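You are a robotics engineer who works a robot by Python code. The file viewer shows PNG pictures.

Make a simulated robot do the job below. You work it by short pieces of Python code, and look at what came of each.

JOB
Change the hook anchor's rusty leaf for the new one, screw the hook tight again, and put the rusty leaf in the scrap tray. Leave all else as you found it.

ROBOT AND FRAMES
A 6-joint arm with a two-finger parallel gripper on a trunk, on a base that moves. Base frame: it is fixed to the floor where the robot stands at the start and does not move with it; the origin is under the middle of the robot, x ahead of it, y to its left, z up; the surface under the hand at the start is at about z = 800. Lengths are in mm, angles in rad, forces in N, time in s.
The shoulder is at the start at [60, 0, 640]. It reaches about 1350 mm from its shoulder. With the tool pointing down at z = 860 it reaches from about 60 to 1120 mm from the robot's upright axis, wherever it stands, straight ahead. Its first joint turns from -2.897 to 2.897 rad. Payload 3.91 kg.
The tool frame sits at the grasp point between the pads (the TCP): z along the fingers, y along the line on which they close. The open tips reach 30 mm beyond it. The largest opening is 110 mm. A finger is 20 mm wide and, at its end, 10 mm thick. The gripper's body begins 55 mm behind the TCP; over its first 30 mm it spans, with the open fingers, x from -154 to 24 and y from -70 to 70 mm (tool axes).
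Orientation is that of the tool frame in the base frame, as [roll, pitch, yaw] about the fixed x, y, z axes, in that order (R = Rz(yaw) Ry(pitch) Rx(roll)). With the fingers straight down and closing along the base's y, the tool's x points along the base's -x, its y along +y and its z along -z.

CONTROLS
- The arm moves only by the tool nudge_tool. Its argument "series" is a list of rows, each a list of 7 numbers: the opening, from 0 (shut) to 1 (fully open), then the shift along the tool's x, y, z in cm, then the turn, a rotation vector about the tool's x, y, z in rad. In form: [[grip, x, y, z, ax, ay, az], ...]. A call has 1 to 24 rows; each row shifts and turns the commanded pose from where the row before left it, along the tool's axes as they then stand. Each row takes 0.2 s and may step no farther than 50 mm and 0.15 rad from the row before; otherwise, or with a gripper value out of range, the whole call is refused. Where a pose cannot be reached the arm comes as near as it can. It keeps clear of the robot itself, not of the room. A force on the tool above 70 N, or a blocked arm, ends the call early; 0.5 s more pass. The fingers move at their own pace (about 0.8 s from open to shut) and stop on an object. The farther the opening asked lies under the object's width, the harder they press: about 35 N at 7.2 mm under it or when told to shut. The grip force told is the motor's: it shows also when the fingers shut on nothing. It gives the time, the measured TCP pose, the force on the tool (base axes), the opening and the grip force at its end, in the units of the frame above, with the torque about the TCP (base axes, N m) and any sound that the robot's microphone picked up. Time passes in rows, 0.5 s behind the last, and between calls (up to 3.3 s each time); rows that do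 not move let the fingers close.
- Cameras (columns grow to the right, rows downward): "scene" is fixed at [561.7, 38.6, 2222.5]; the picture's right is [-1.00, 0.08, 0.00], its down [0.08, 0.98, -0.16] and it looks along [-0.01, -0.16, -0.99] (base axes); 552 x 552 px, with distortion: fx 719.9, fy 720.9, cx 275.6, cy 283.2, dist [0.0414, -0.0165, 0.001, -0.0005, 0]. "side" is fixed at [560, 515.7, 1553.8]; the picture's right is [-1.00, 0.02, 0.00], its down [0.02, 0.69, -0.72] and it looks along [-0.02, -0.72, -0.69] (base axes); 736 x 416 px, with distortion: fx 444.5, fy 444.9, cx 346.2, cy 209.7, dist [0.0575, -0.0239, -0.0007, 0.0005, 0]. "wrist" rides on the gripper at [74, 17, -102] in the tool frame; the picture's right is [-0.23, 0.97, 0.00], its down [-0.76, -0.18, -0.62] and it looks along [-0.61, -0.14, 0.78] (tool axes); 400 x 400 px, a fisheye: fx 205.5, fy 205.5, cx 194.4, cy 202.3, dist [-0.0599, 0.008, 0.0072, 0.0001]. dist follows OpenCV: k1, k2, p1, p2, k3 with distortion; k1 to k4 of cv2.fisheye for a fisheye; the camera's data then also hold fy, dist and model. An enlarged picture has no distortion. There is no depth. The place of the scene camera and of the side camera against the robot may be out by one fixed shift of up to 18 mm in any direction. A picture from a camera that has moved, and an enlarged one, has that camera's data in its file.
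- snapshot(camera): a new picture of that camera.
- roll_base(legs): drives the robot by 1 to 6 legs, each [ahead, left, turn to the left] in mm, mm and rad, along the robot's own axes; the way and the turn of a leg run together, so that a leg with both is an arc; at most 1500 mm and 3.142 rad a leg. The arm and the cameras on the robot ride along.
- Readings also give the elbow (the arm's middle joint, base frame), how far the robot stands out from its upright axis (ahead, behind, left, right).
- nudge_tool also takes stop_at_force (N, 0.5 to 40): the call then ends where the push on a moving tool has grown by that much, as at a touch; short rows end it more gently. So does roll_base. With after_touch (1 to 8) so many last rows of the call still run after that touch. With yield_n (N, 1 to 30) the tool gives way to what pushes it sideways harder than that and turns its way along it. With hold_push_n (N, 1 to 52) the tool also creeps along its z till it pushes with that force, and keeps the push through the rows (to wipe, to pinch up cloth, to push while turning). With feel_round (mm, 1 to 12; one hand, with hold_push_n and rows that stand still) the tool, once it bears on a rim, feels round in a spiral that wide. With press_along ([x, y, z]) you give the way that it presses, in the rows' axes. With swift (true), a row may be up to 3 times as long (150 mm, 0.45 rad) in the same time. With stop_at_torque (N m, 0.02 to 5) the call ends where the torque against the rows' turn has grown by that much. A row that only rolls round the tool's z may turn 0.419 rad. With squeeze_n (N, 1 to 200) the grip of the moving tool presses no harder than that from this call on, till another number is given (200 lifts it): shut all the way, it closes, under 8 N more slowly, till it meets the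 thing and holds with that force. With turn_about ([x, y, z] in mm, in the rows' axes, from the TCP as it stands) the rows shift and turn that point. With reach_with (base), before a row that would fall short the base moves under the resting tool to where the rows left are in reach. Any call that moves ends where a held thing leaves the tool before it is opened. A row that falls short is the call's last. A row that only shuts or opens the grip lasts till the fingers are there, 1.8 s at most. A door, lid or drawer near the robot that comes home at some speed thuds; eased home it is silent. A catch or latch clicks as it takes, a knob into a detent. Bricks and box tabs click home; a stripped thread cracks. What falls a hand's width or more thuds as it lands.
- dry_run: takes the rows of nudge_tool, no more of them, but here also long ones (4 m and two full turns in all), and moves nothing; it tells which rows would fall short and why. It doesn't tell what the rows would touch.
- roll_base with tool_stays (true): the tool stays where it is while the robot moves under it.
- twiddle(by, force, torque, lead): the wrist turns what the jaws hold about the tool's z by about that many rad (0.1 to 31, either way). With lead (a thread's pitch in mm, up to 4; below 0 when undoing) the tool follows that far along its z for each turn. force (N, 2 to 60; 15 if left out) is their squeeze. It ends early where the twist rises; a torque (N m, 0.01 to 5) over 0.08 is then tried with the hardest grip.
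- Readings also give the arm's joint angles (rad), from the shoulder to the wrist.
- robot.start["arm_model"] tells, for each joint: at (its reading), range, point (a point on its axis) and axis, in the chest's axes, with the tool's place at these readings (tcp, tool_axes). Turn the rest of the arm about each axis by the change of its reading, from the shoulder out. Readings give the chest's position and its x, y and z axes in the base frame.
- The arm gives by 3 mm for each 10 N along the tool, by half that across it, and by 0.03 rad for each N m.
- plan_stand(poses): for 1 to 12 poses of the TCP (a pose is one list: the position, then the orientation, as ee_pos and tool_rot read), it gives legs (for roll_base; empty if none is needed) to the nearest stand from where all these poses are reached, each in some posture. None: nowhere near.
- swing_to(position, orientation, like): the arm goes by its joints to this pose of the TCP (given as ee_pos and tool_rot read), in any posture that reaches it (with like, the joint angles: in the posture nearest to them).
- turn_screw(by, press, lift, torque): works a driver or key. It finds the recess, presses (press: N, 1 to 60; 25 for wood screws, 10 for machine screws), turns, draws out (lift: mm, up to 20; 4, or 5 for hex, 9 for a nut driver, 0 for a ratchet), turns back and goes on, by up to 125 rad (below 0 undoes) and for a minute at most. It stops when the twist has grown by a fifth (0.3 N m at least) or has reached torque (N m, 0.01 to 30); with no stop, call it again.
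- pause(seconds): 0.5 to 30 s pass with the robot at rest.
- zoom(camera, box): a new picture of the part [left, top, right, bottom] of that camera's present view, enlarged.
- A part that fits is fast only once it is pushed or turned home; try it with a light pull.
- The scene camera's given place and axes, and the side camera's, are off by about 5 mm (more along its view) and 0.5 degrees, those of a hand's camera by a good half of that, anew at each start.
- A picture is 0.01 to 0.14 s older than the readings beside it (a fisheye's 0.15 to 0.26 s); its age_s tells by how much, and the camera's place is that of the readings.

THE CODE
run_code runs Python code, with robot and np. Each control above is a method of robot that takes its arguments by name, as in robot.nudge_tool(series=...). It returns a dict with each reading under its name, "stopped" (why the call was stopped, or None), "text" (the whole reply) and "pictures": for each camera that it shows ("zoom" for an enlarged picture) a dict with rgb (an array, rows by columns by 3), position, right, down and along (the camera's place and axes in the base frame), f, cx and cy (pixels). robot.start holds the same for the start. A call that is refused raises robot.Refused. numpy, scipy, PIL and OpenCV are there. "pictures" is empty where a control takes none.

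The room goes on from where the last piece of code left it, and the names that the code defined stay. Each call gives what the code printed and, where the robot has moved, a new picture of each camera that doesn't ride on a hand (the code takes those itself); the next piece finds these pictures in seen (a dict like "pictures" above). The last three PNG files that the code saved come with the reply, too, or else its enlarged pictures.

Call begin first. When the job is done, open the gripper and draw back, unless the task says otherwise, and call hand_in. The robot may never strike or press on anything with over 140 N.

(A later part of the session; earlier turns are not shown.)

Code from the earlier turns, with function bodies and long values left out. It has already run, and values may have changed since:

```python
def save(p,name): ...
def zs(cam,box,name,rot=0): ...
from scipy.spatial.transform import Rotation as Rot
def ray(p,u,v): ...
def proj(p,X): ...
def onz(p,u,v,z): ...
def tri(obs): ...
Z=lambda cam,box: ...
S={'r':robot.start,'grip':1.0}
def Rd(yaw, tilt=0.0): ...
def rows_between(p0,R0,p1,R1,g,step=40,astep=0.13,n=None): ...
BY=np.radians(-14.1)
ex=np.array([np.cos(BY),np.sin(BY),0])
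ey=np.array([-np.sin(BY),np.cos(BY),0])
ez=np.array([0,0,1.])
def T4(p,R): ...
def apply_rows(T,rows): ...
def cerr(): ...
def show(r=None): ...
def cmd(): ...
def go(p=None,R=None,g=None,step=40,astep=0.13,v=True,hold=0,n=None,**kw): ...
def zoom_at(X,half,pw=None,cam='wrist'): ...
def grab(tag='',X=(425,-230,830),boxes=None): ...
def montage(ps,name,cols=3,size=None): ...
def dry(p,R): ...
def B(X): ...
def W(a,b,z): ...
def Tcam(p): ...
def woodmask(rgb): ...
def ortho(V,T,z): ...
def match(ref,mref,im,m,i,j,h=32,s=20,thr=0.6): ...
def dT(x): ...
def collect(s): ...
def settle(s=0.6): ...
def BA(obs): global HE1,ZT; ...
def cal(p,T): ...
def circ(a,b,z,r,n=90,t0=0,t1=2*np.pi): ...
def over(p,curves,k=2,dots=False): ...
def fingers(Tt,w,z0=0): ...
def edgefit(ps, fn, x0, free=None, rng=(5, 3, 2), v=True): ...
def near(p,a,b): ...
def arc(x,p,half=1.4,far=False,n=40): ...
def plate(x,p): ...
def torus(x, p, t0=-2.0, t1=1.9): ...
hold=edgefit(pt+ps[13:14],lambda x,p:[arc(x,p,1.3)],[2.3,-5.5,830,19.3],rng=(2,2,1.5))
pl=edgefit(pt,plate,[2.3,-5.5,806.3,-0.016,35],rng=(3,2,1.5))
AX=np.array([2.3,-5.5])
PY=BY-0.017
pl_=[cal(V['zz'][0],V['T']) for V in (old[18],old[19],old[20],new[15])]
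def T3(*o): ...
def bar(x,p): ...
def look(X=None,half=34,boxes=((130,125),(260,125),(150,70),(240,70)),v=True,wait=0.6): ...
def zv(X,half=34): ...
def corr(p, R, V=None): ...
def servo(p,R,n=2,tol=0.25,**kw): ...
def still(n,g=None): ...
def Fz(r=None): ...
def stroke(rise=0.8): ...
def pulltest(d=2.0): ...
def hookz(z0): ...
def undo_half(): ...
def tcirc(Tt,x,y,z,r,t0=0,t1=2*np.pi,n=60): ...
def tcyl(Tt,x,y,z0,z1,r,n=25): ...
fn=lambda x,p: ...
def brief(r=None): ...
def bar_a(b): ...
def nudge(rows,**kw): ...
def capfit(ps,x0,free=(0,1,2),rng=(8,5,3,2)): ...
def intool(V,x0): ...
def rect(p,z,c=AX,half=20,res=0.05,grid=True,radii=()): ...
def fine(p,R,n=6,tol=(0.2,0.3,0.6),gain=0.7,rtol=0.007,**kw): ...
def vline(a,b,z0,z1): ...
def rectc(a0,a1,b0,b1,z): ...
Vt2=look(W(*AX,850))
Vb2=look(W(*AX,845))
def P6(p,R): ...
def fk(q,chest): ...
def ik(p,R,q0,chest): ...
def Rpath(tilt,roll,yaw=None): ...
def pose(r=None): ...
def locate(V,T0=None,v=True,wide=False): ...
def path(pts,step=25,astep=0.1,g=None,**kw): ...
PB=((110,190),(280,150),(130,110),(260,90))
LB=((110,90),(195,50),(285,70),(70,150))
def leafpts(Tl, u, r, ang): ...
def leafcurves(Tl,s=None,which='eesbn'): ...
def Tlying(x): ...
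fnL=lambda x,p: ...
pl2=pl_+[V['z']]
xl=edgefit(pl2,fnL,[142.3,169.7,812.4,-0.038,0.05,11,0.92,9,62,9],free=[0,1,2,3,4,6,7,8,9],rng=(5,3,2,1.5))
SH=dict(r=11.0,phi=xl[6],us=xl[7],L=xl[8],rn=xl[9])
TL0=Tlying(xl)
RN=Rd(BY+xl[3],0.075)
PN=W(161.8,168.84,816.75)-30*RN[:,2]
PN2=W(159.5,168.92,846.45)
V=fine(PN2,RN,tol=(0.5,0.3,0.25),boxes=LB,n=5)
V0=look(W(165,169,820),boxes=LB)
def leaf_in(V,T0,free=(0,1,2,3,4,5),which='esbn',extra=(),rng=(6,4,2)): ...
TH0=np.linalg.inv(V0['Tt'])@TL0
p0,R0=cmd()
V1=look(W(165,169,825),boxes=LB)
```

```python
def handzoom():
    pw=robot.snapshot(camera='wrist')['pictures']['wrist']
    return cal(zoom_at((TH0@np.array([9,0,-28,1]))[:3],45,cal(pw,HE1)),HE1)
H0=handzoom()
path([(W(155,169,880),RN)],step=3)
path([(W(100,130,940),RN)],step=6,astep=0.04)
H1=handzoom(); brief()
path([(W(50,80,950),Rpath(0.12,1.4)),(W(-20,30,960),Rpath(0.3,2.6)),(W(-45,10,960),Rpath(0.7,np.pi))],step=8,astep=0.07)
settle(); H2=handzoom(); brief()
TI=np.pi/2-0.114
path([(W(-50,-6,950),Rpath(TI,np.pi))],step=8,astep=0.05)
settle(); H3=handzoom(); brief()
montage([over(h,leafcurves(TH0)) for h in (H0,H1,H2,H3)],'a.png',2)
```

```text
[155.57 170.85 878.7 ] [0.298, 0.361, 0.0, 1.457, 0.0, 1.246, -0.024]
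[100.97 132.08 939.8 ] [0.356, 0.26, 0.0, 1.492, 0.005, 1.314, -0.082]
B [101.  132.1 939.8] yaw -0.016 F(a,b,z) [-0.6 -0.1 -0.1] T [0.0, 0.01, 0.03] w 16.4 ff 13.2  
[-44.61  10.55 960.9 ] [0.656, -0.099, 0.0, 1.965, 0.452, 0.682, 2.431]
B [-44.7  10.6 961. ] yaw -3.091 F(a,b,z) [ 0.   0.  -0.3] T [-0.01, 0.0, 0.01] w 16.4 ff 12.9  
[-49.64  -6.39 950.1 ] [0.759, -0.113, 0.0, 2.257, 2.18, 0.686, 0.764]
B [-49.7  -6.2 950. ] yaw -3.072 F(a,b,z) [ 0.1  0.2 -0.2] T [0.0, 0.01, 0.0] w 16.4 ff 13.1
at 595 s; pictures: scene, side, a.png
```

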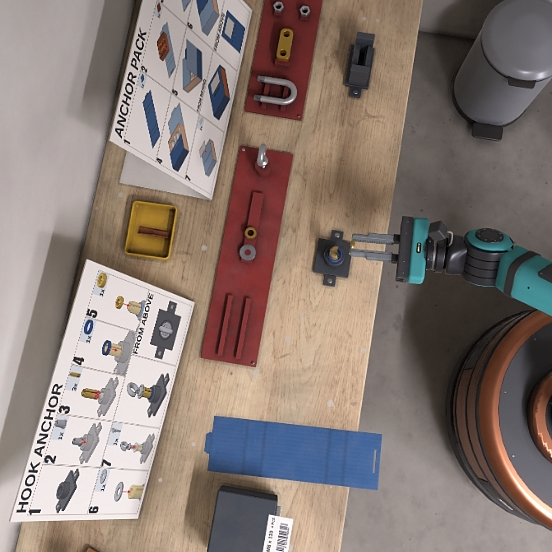

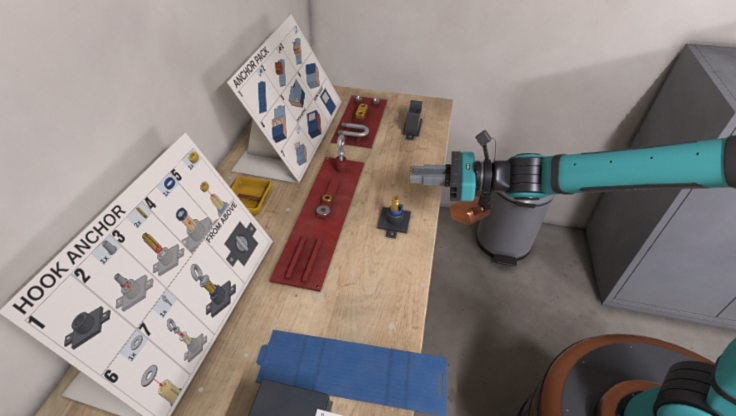

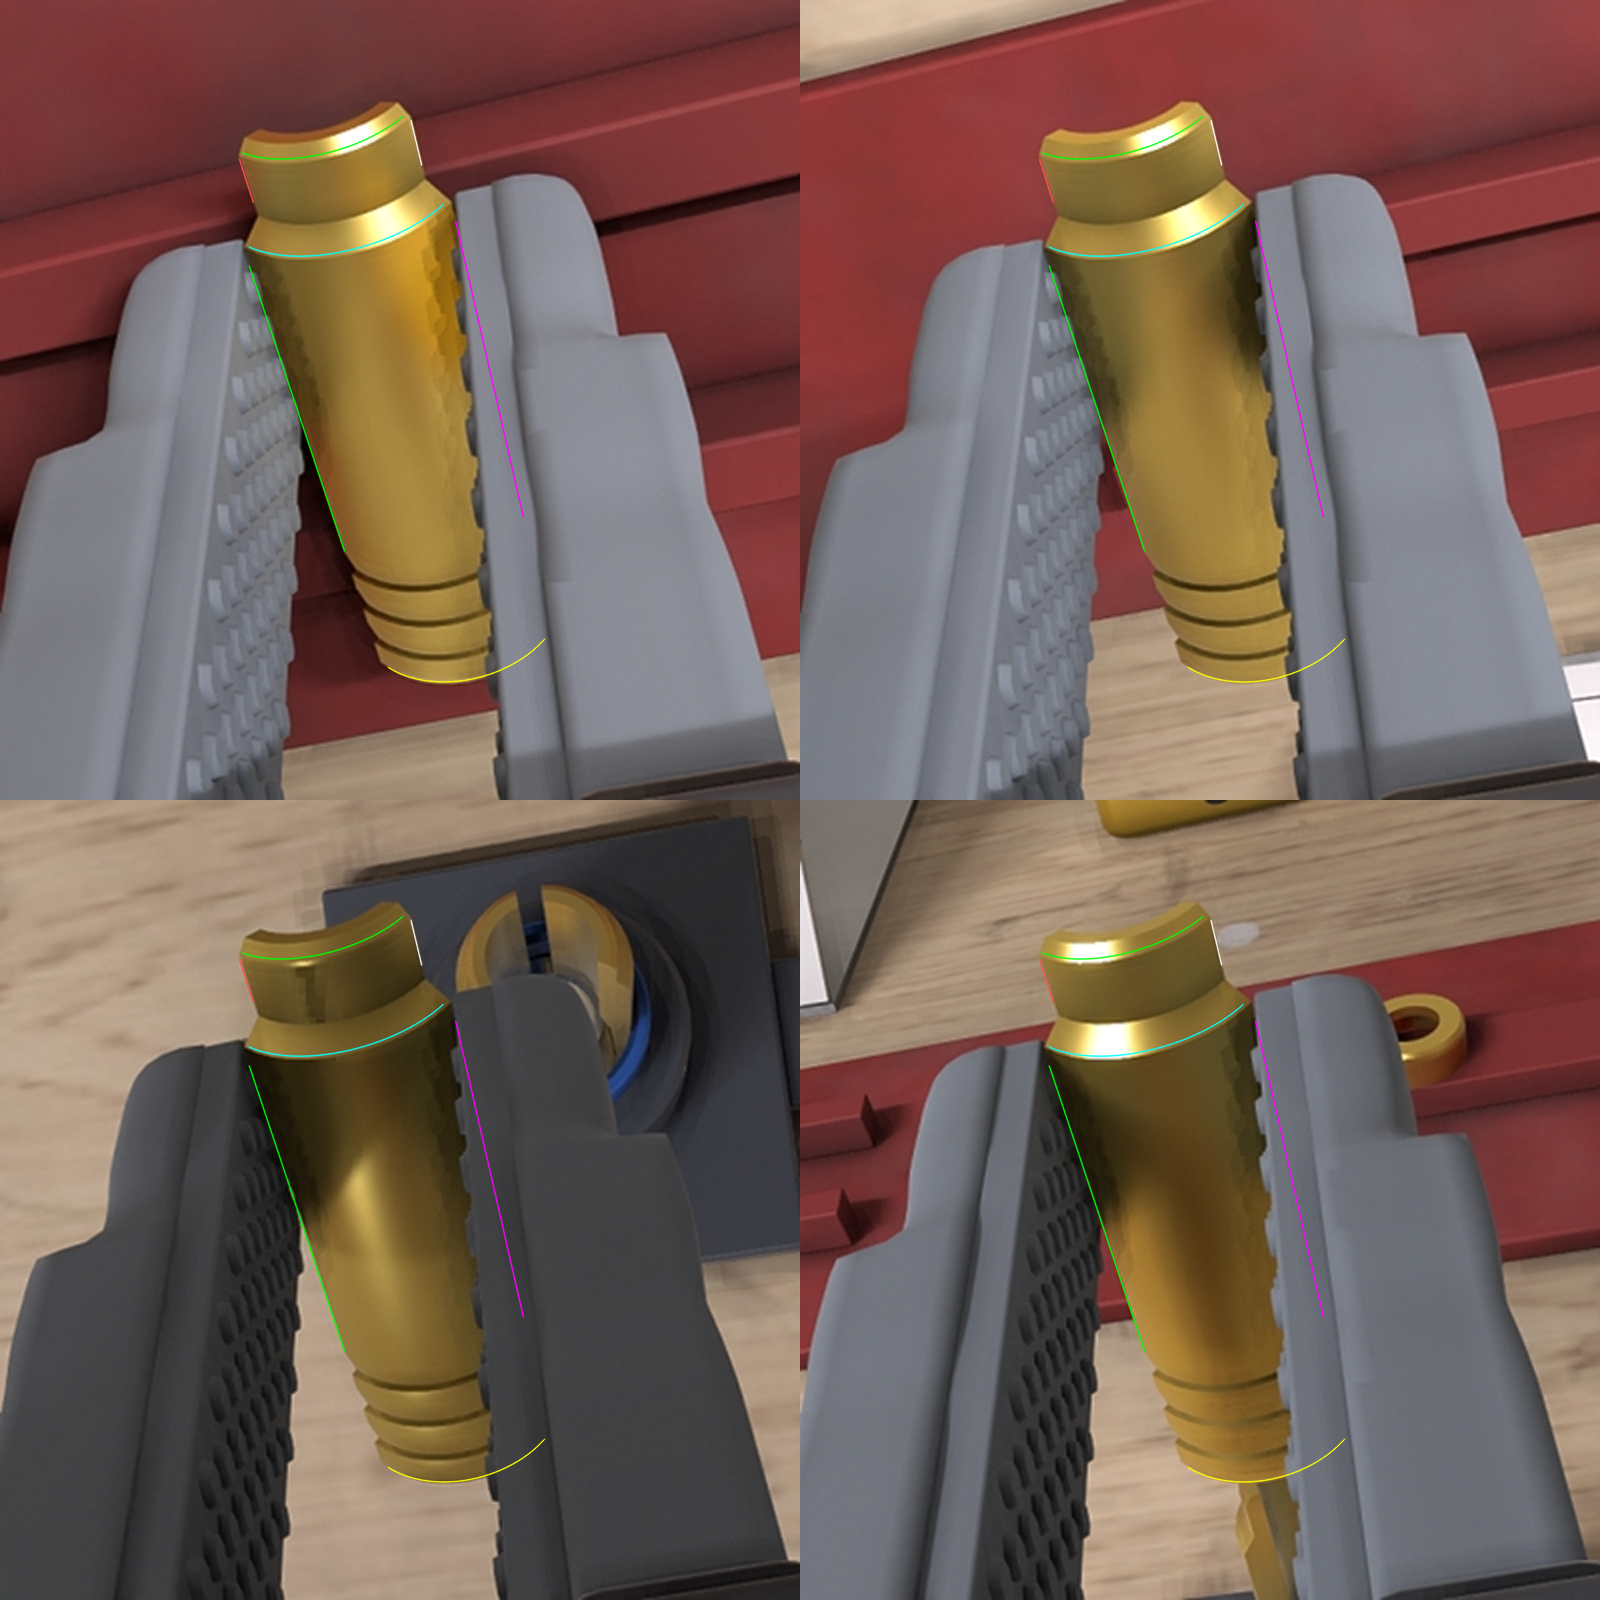

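```python
def fn_h(x,p):
    T=TH0@T4(x[:3],Rot.from_rotvec(x[3:6]).as_matrix()); c=leafcurves(T)
    return [c[0],c[2],c[3][:17],c[4],c[5],c[6]]
xh=edgefit([H1,H3],fn_h,np.zeros(6),free=[0,1,3,4,5],rng=(5,3,2)); print(xh.round(4).tolist())
TH1=TH0@T4(xh[:3],Rot.from_rotvec(xh[3:6]).as_matrix()); print(TH1.round(3).tolist())
IY=BY+0.01; ni=-np.array([np.cos(IY),np.sin(IY),0]); RLf=np.stack([ni,np.cross(ez,ni),ez],1)
ZTOP=873.7
def tcp_for(out,dz,side=0.):
    T=T4(W(*AX,ZTOP+dz)+out*ni+side*ey,RLf)@np.linalg.inv(TH1); return T[:3,3],T[:3,:3]
print(B(tcp_for(0,0)[0]))
path([tcp_for(18,42)],step=5,stop_at_force=4)
V=look(boxes=PB)
go(*corr(*tcp_for(8,36)),step=2,v=False,stop_at_force=3); brief()
V=fine(*tcp_for(8,36),tol=(0.4,0.3,0.8),boxes=PB,X=W(-8,-5.5,860),half=42)
TLn=V['Tt']@TH1
s1=zoom_at(W(-5,-5.5,865),15,cam='side'); s2=zoom_at(W(-5,-5.5,865),23,cam='scene')
montage([over(V['z'],leafcurves(TLn)+[circ(*AX,839.5,12.6)]),s2,s1],'a.png',2,size=800)
```

```text
fit [ 0.57  0.21  0.   -0.    0.01 -0.02] n 257 med px 0.25
[0.5713, 0.2072, 0.0, -0.0015, 0.008, -0.0205]
[[-0.117, -0.003, 0.993, 19.716], [-0.019, 1.0, 0.001, 0.055], [-0.993, -0.019, -0.117, 31.9], [0.0, 0.0, 0.0, 1.0]]
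[-31.68  -6.44 857.85]
[-49.32  -7.23 899.8 ] [0.763, -0.061, 0.0, 2.313, 2.272, 0.754, 0.639]
locate n 118 med 0.04 TCP(bench) [-49.25  -7.23 899.95] -cmd [ 0.43 -0.61  0.1 ] rot-cmd [-2.5  2.2  7.3]
B [-39.6  -6.6 895.1] yaw -3.089 F(a,b,z) [-0.4 -0.6 -0.1] T [-0.02, 0.0, 0.0] w 16.4 ff 12.6  
  e [0.43 0.05 0.69] [-1.5  3.3 -1.6]
  e [0.39 0.25 0.03] [-1.3  3.3 -1.5]
at 602 s; pictures: scene, side, a.png
```

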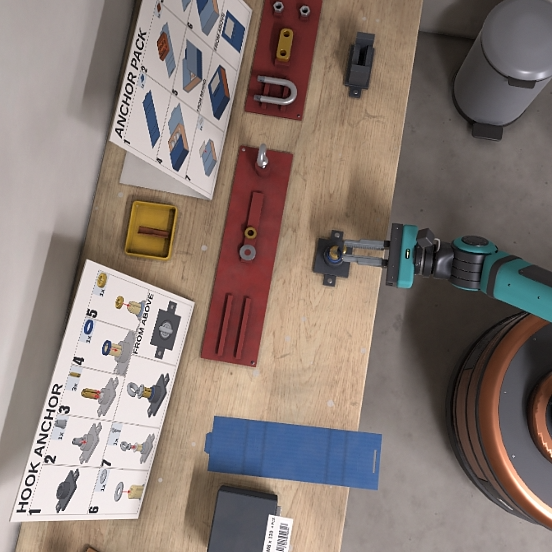

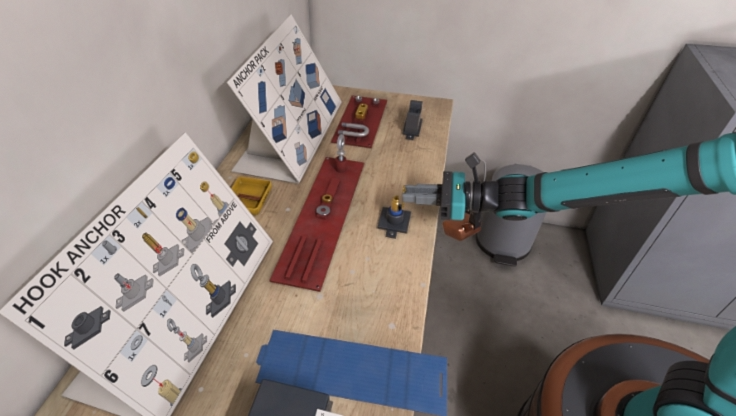

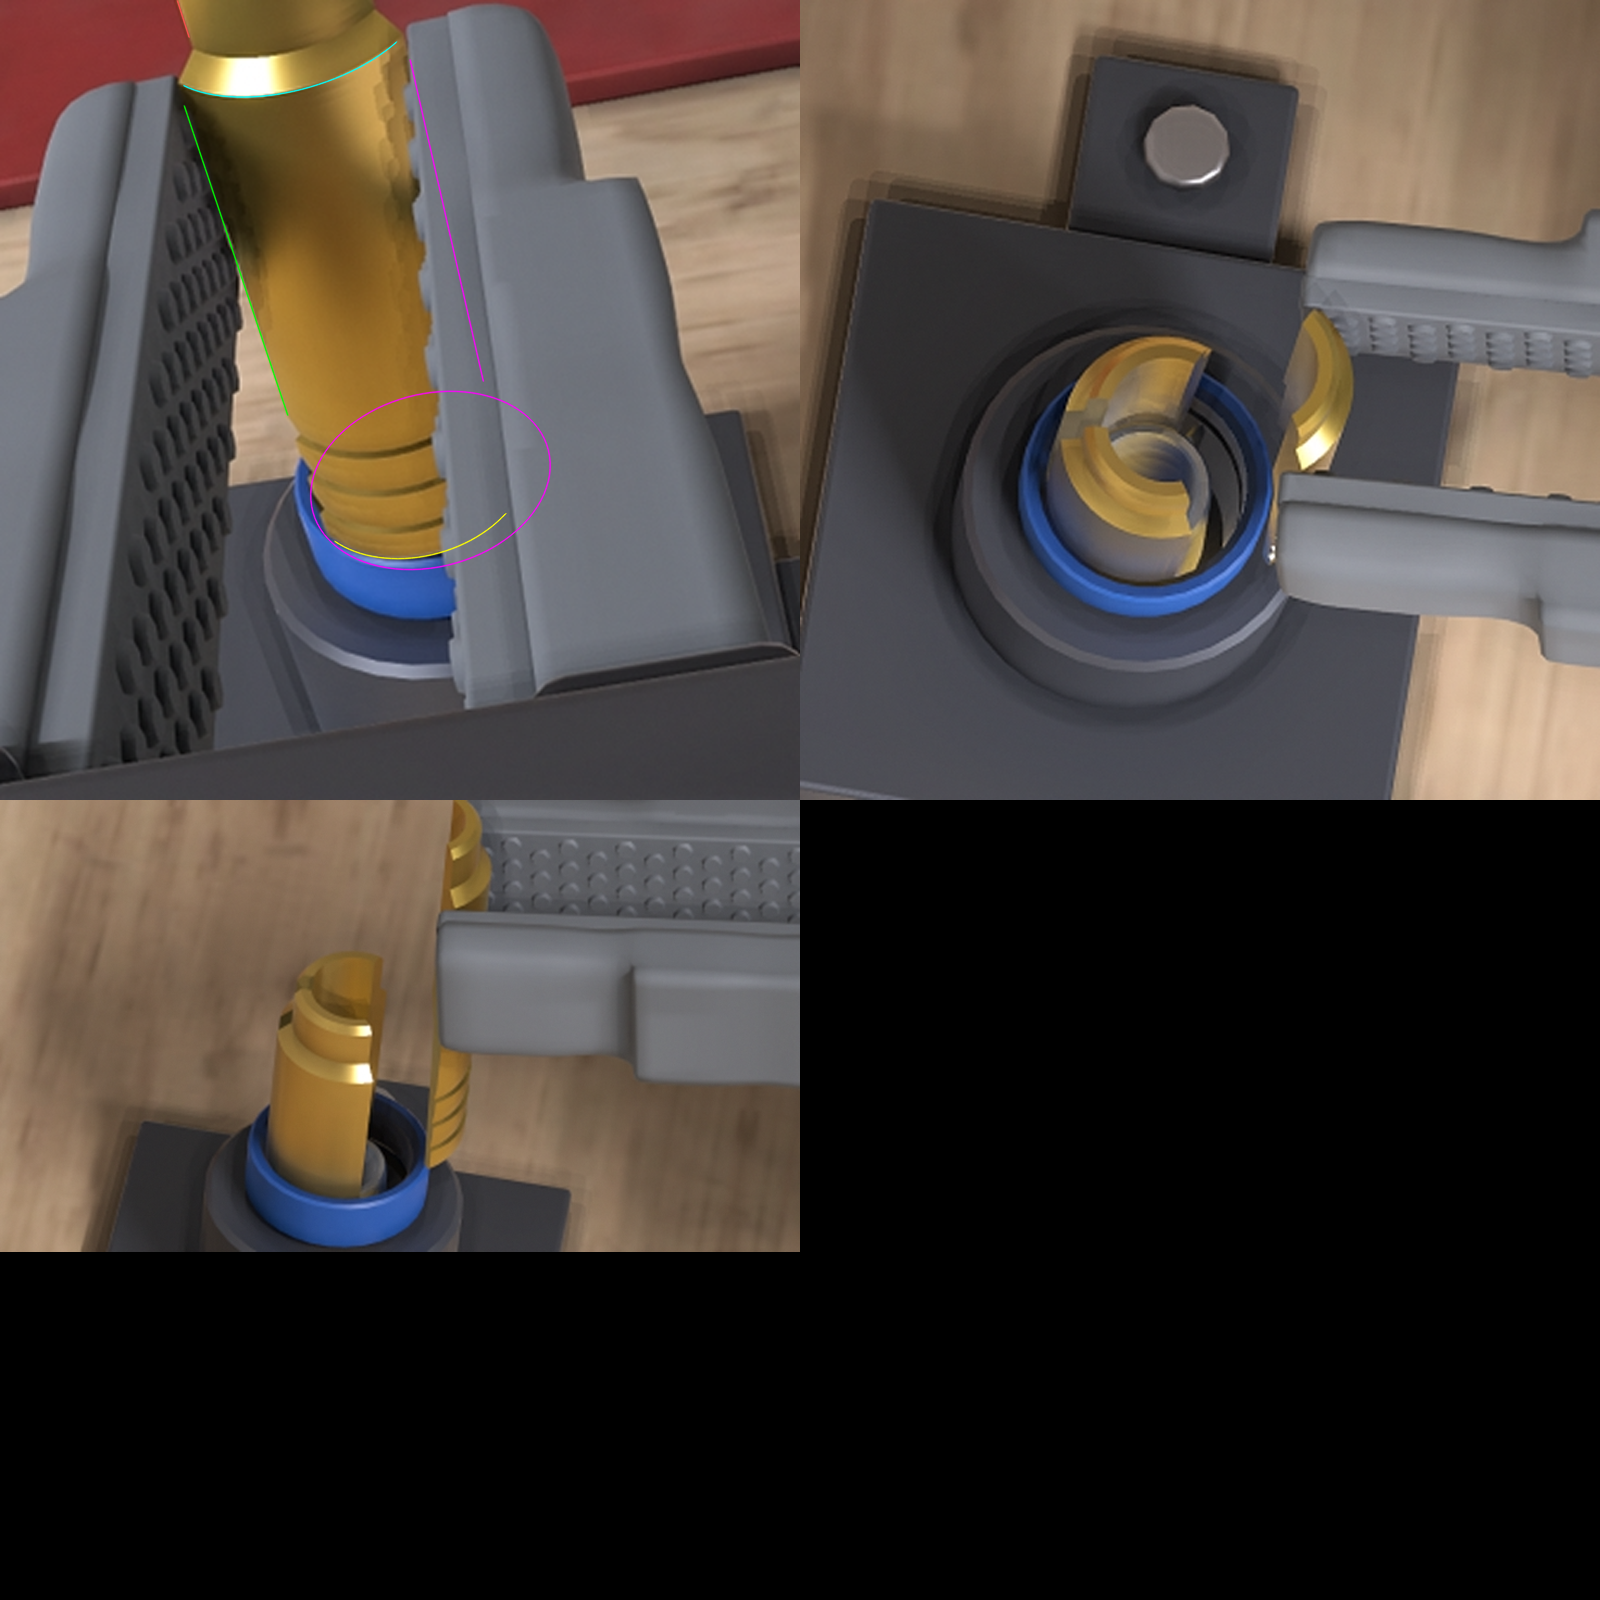

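```python
def shifted(p,d): q=dict(p); q['position']=np.array(p['position'])+d; return q
sb=zoom_at(W(0,0,835),24,cam='side')
d0=W(2.3,-5.5,878.8)-np.array([425.19,-230.09,879.98])
rt,dn=np.array(sb['right']),np.array(sb['down'])
def fs(x,p):
    off=-(x[0]*rt+x[1]*dn); return [arc(hold,p,1.4)+off]+[c+off for c in plate(pl,p)]
xs=edgefit([shifted(sb,d0)],fs,[0,0],rng=(14,8,4,2)); DS=d0+xs[0]*rt+xs[1]*dn; print(DS)
sb=shifted(sb,DS)
def side(X,half=15): return shifted(zoom_at(np.array(X)-DS,half,cam='side'),DS)
s1=side(W(-5,-5.5,862),16)
rtop=edgefit([s1,Vb2['z'],Vt2['z']],lambda x,p:[arc(x,p,0.7,True)] if p is Vt2['z'] else [circ(x[0],x[1],x[2],12.7,30,near(p,*AX)-1.0,near(p,*AX)+1.0)],[2.3,-5.5,841.5,14.0],free=[2],rng=(4,2))
montage([over(sb,[circ(*hold)]+plate(pl,sb),1),over(s1,leafcurves(TLn)+[circ(*AX,rtop[2],12.7),circ(*hold)],2)],'a.png',1)
```

```text
fit [2.05 0.75] n 80 med px 0.49
[-1.34 -5.23 -1.73]
fit [  2.3   -5.5  841.41  14.  ] n 45 med px 0.53
at 602 s; pictures: a.png
```

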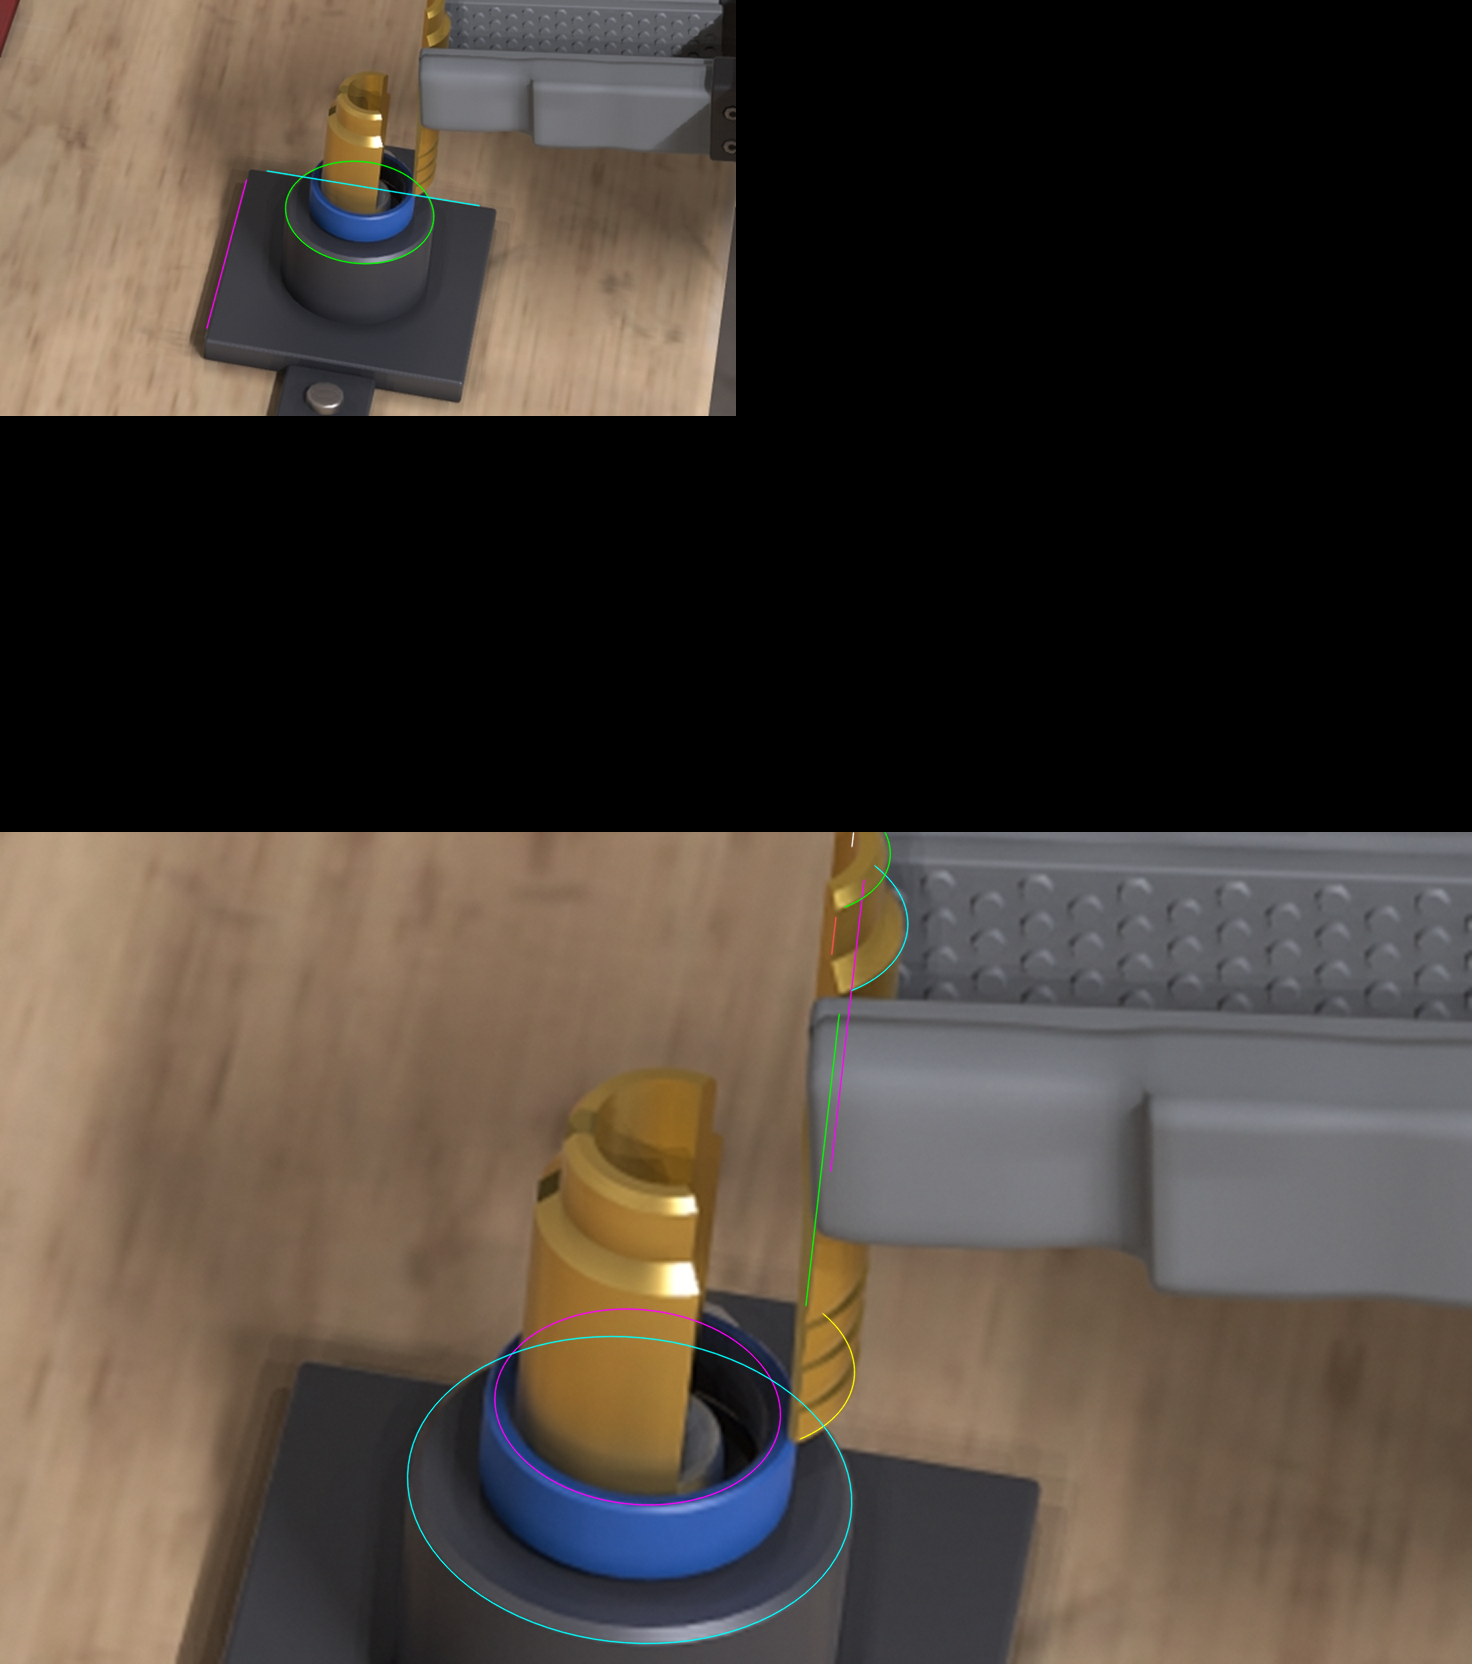

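```python
def leafstate(V):
    T=V['Tt']@TH1; top=B(T[:3,3]); ft=B((T@np.array([0,0,-SH['L'],1]))[:3])
    print('   leaf top',(top-[*AX,ZTOP]).round(2),'foot',(ft-[*AX,0]).round(2)); return T
go(*corr(*tcp_for(0.2,34)),step=1.5,v=False,stop_at_force=3); brief()
V=fine(*tcp_for(-0.3,33),tol=(0.35,0.3,1.0),boxes=PB); leafstate(V)
ims=[]
for dz in (25,17):
    go(corr(*tcp_for(-0.3,dz))[0],None,step=0.8,v=False,stop_at_force=2.5,hold=3); brief(); st=S['r']['stopped']
    V=look(W(-5,-5.5,855),40,boxes=PB,v=False); T=leafstate(V)
    ims+=[over(V['z'],leafcurves(T)),over(side(W(-5,-5.5,858),16),leafcurves(T),1)]
    if st: break
montage(ims,'a.png',2,size=800)
```

```text
B [-33.1  -6.7 892.1] yaw -3.084 F(a,b,z) [-0.4  0.6 -0.6] T [0.04, 0.01, -0.02] w 16.4 ff 13.2  
  e [-0.31 -0.12  1.  ] [-1.5  3.3 -1.5]
   leaf top [ 0.03 -0.13 33.9 ] foot [ -0.14  -0.27 846.13]
B [-32.1  -5.6 883.7] yaw -3.088 F(a,b,z) [-0.1 -0.3 -0.1] T [-0.02, -0.01, -0.02] w 16.4 ff 13.6  
   leaf top [-0.23  0.45 25.46] foot [ -0.4    0.31 837.69]
B [-33.   -5.9 874.1] yaw -3.083 F(a,b,z) [ 0.3 -0.3 -0.4] T [0.0, 0.04, 0.0] w 16.4 ff 12.9  
   leaf top [-0.25  0.12 16.89] foot [ -0.4   -0.05 829.12]
at 611 s; pictures: scene, side, a.png
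```

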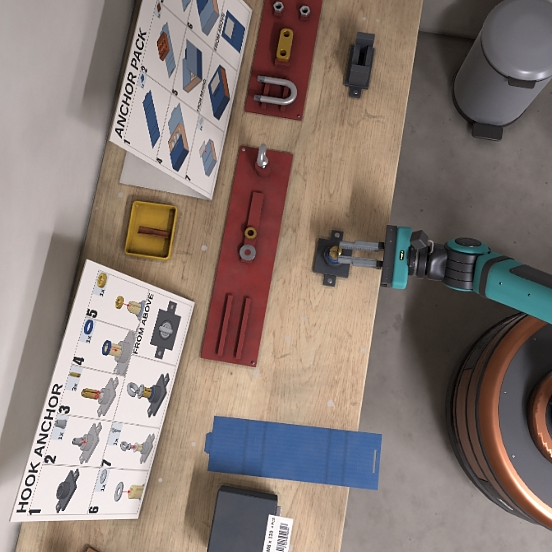

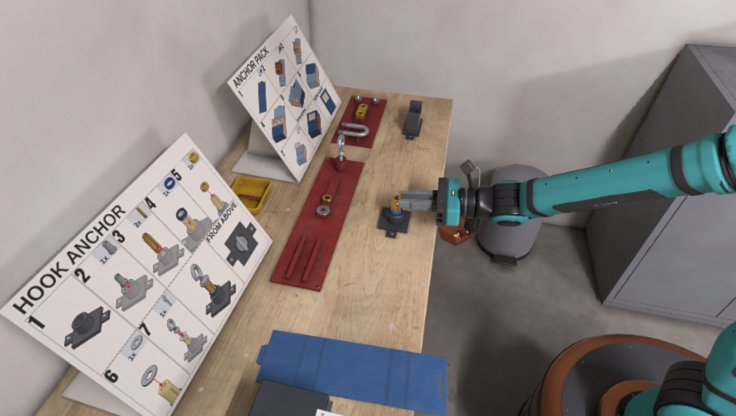

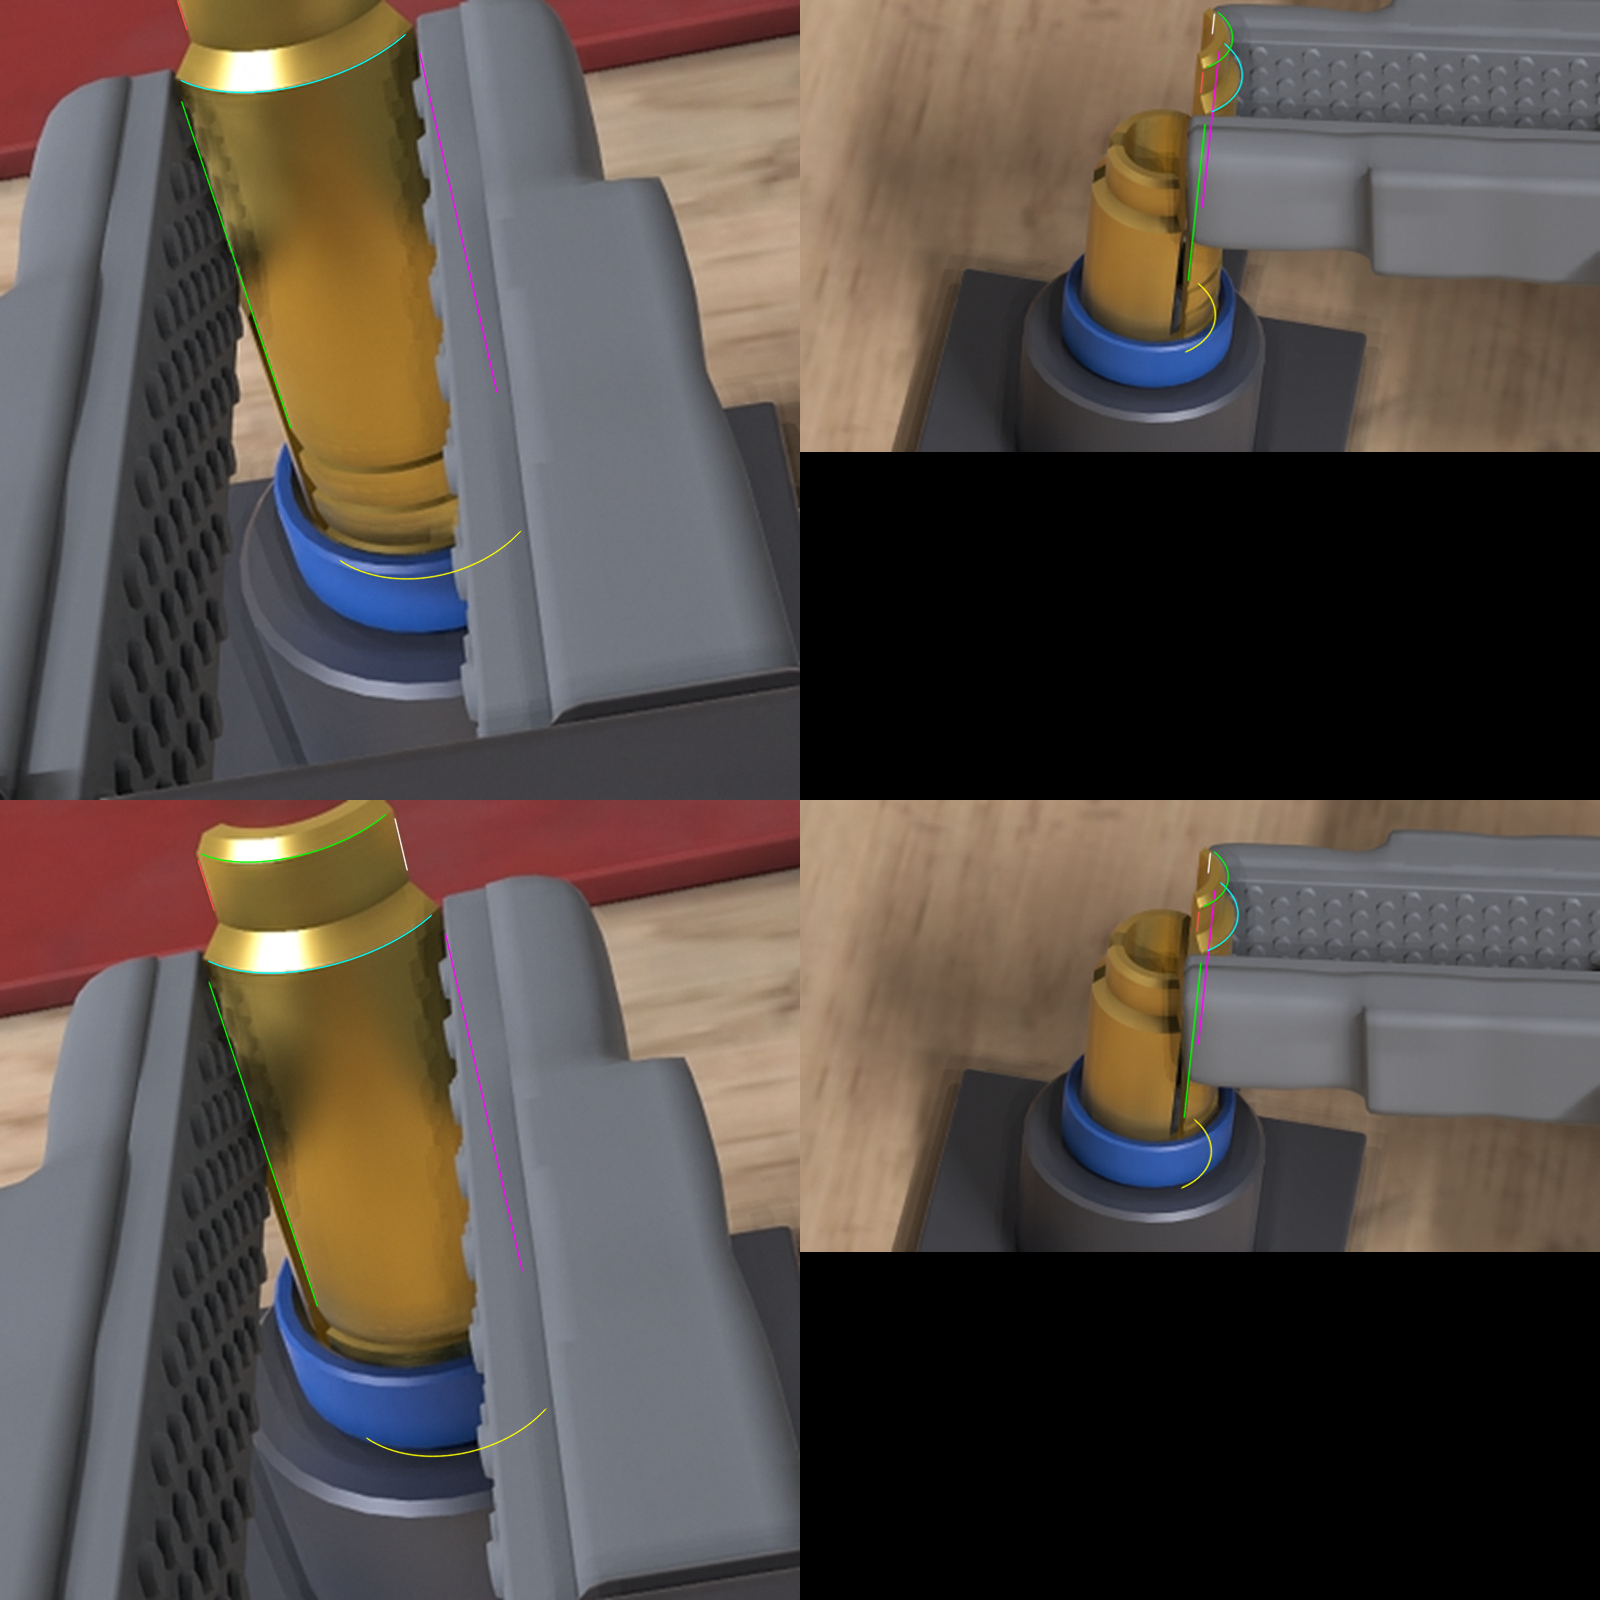

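```python
ims=[]
for dz,out in ((8,0.0),(0.6,0.2)):
    go(corr(*tcp_for(out,dz))[0],None,step=0.7,v=False,stop_at_force=2.5,hold=3); brief(); st=S['r']['stopped']
    V=look(W(-5,-5.5,855),40,boxes=PB,v=False); T=leafstate(V)
    ims+=[over(V['z'],leafcurves(T)),over(side(W(-5,-5.5,858),16),leafcurves(T),1)]
    if st: break
montage(ims,'a.png',2,size=800)
```

```text
B [-30.7  -6.5 865.8] yaw -3.086 F(a,b,z) [-0.2 -0.2 -0.3] T [0.04, 0.0, 0.04] w 16.4 ff 13.1  
   leaf top [0.11 0.02 7.34] foot [ -0.06  -0.12 819.57]
B [-31.8  -6.9 856.8] yaw -3.086 F(a,b,z) [ 0.4 -0.6  0.4] T [-0.01, -0.04, 0.02] w 16.4 ff 13.2  
   leaf top [-0.16  0.07  0.56] foot [ -0.26  -0.1  812.79]
at 619 s; pictures: scene, side, a.png
```

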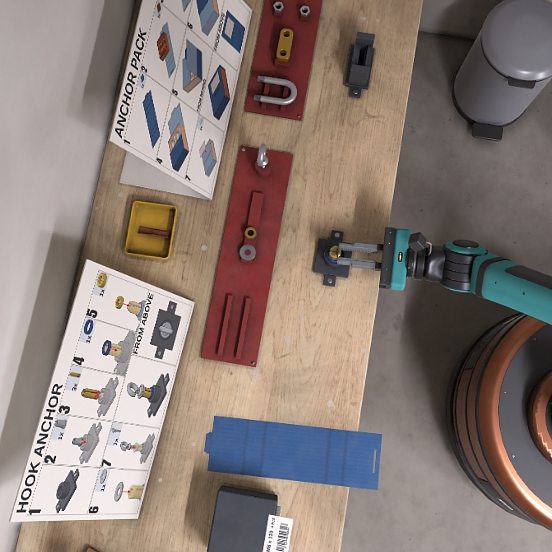

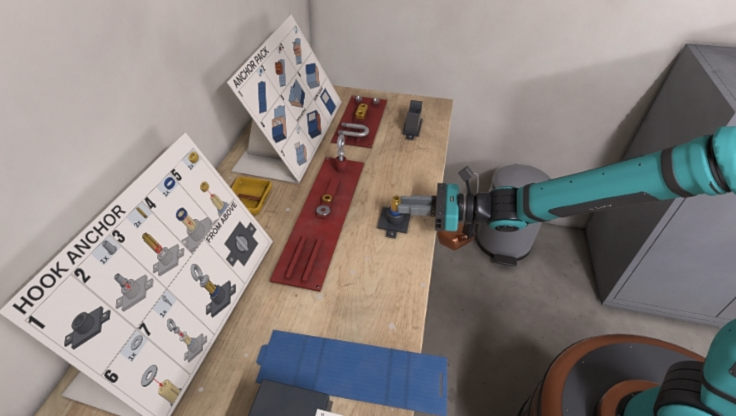

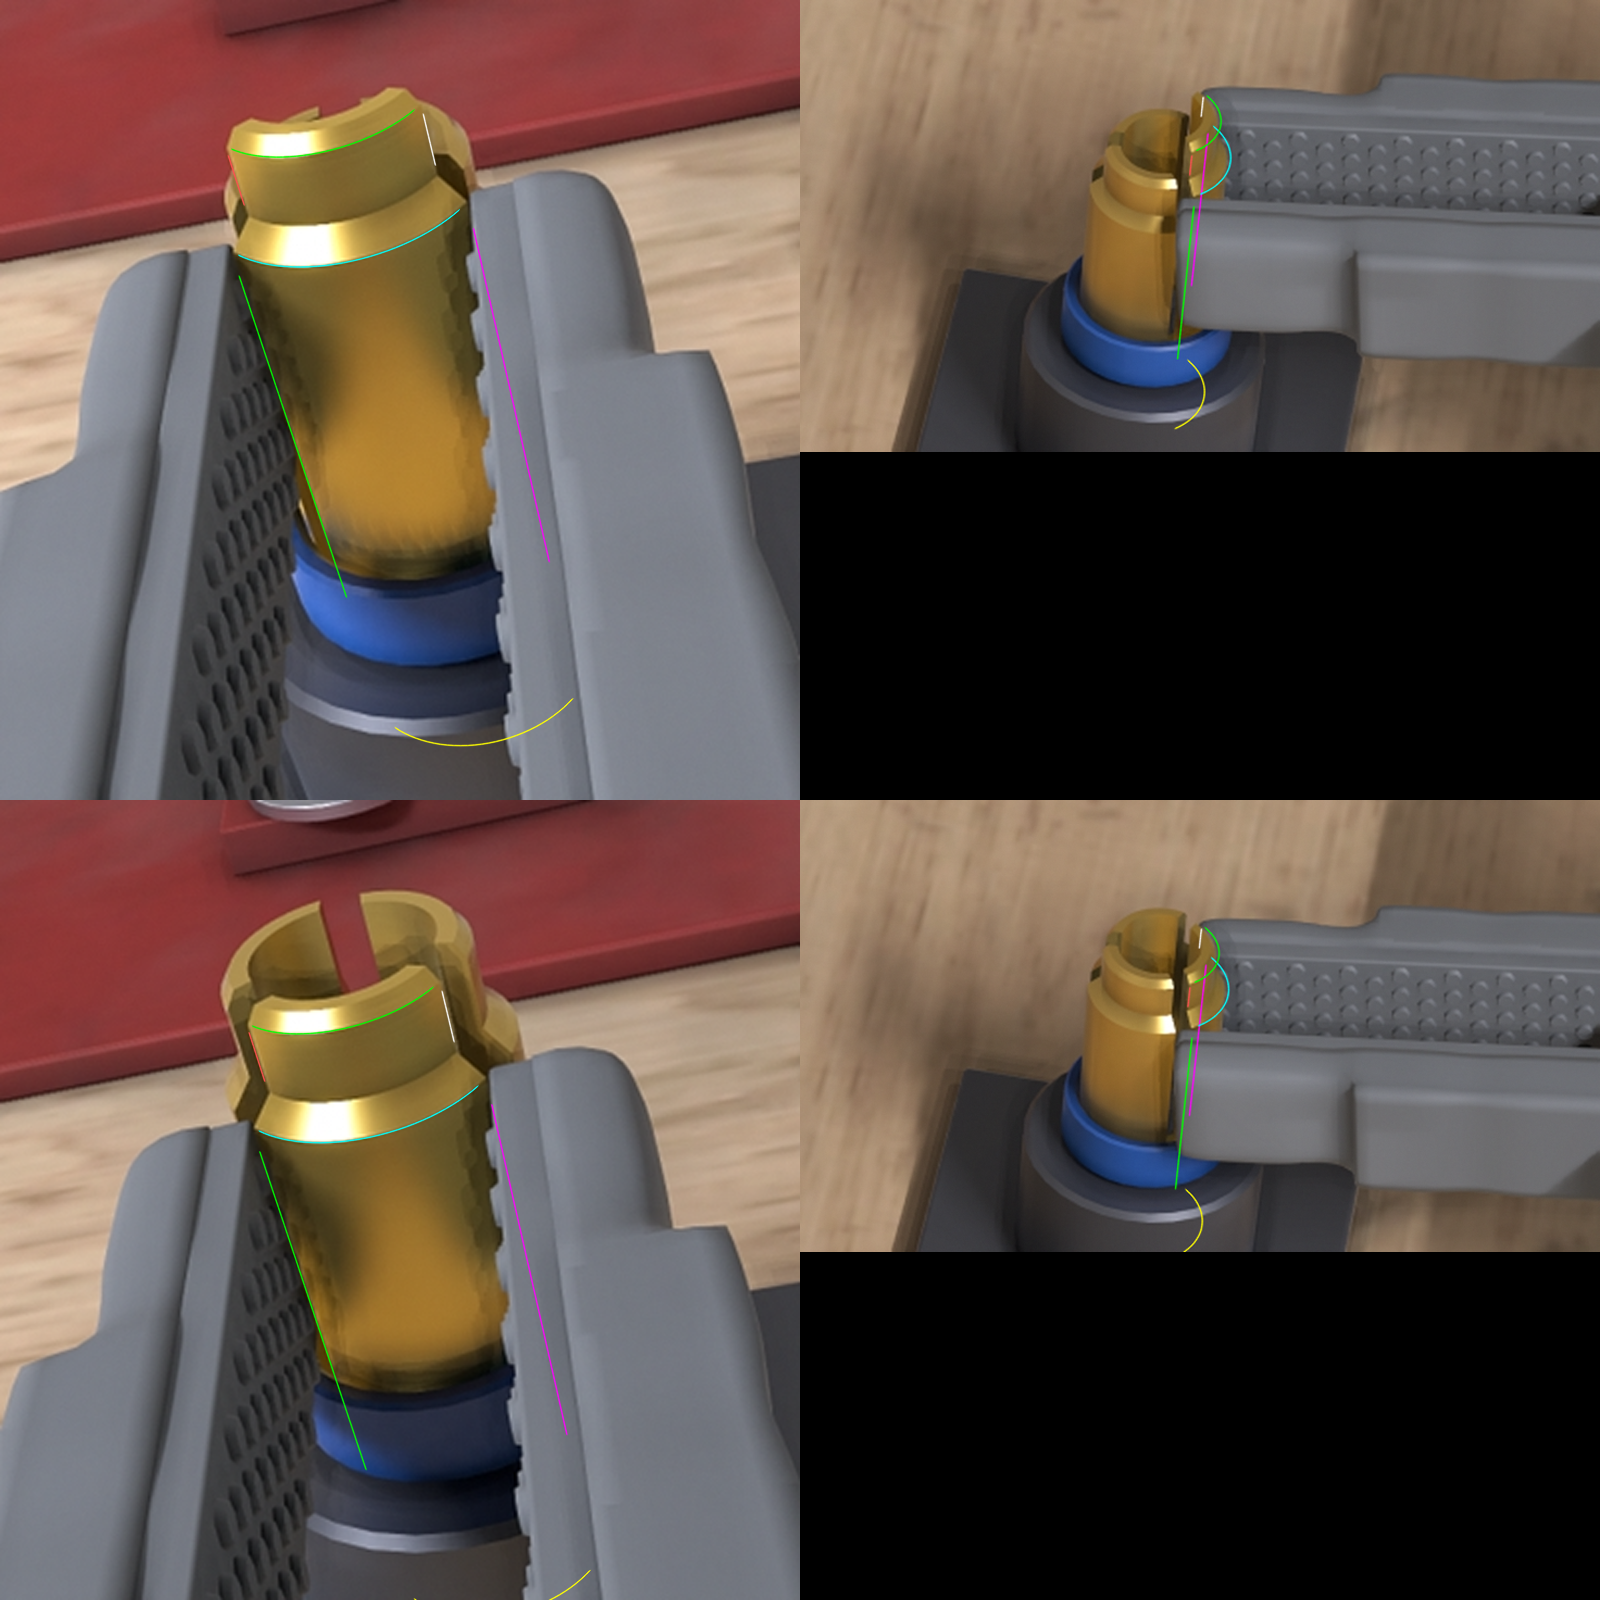

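```python
p0,R0=cmd(); go(p0-1.6*ez,None,step=0.3,v=False,stop_at_force=2.5,hold=3); brief()
V=look(W(-5,-5.5,855),40,boxes=PB,v=False); T=leafstate(V); im0=over(V['z'],leafcurves(T))
nudge(still(2,21/110)); nudge(still(3,34/110)); brief()
V=look(W(-5,-5.5,855),40,boxes=PB,v=False); im1=over(V['z'],leafcurves(T))
p0,R0=cmd(); path([(p0-20*ex+3*ez,R0)],step=3); path([(W(-60,-6,950),R0)],step=12)
path([(W(-50,0,970),Rpath(0.7,np.pi)),(W(-20,30,970),Rpath(0.3,2.6)),(W(40,20,970),Rpath(0.12,1.4)),(W(70,-20,960),Rd(PY))],g=50/110)
path([(W(AX[0]+71,AX[1]-16.5,915),Rd(PY))],step=15)
Vt3=look(W(*AX,860))
s1=side(W(*AX,850),16)
montage([im0,im1,rect(Vt3['z'],873,radii=(9,)),over(s1,[circ(*AX,ZTOP-1,9),circ(*AX,865,11)],1)],'a.png',2,size=800)
```

```text
B [-31.6  -6.7 857. ] yaw -3.082 F(a,b,z) [ 1.  -1.5 -0.8] T [-0.02, -0.03, -0.03] w 16.4 ff 12.9 stopped in row 7: the force on the tool changed by as much a 
   leaf top [-0.02  0.2   0.81] foot [ -0.14  -0.   813.04]
B [-31.9  -6.7 857. ] yaw -3.104 F(a,b,z) [ 0.1  0.  -0.2] T [0.02, 0.0, 0.01] w 34.1 ff 0.1  
[-52.74  -6.34 861.4 ] [0.759, -0.019, 0.0, 2.358, 2.356, 0.81, 0.538]
[-60.77  -5.16 950.3 ] [0.768, -0.133, 0.0, 2.276, 2.183, 0.688, 0.764]
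[ 69.63 -19.42 960.3 ] [0.56, 0.284, 0.0, 1.419, 0.005, 1.433, -0.3]
[ 71.16 -21.   915.  ] [0.56, 0.298, 0.0, 1.48, 0.005, 1.356, -0.3]
locate n 142 med 0.03 TCP(bench) [ 72.09 -21.13 916.07] -cmd [-1.21  0.87  1.07] rot-cmd [ 1.9 -3.7  0.6]
at 641 s; pictures: scene, side, a.png
```

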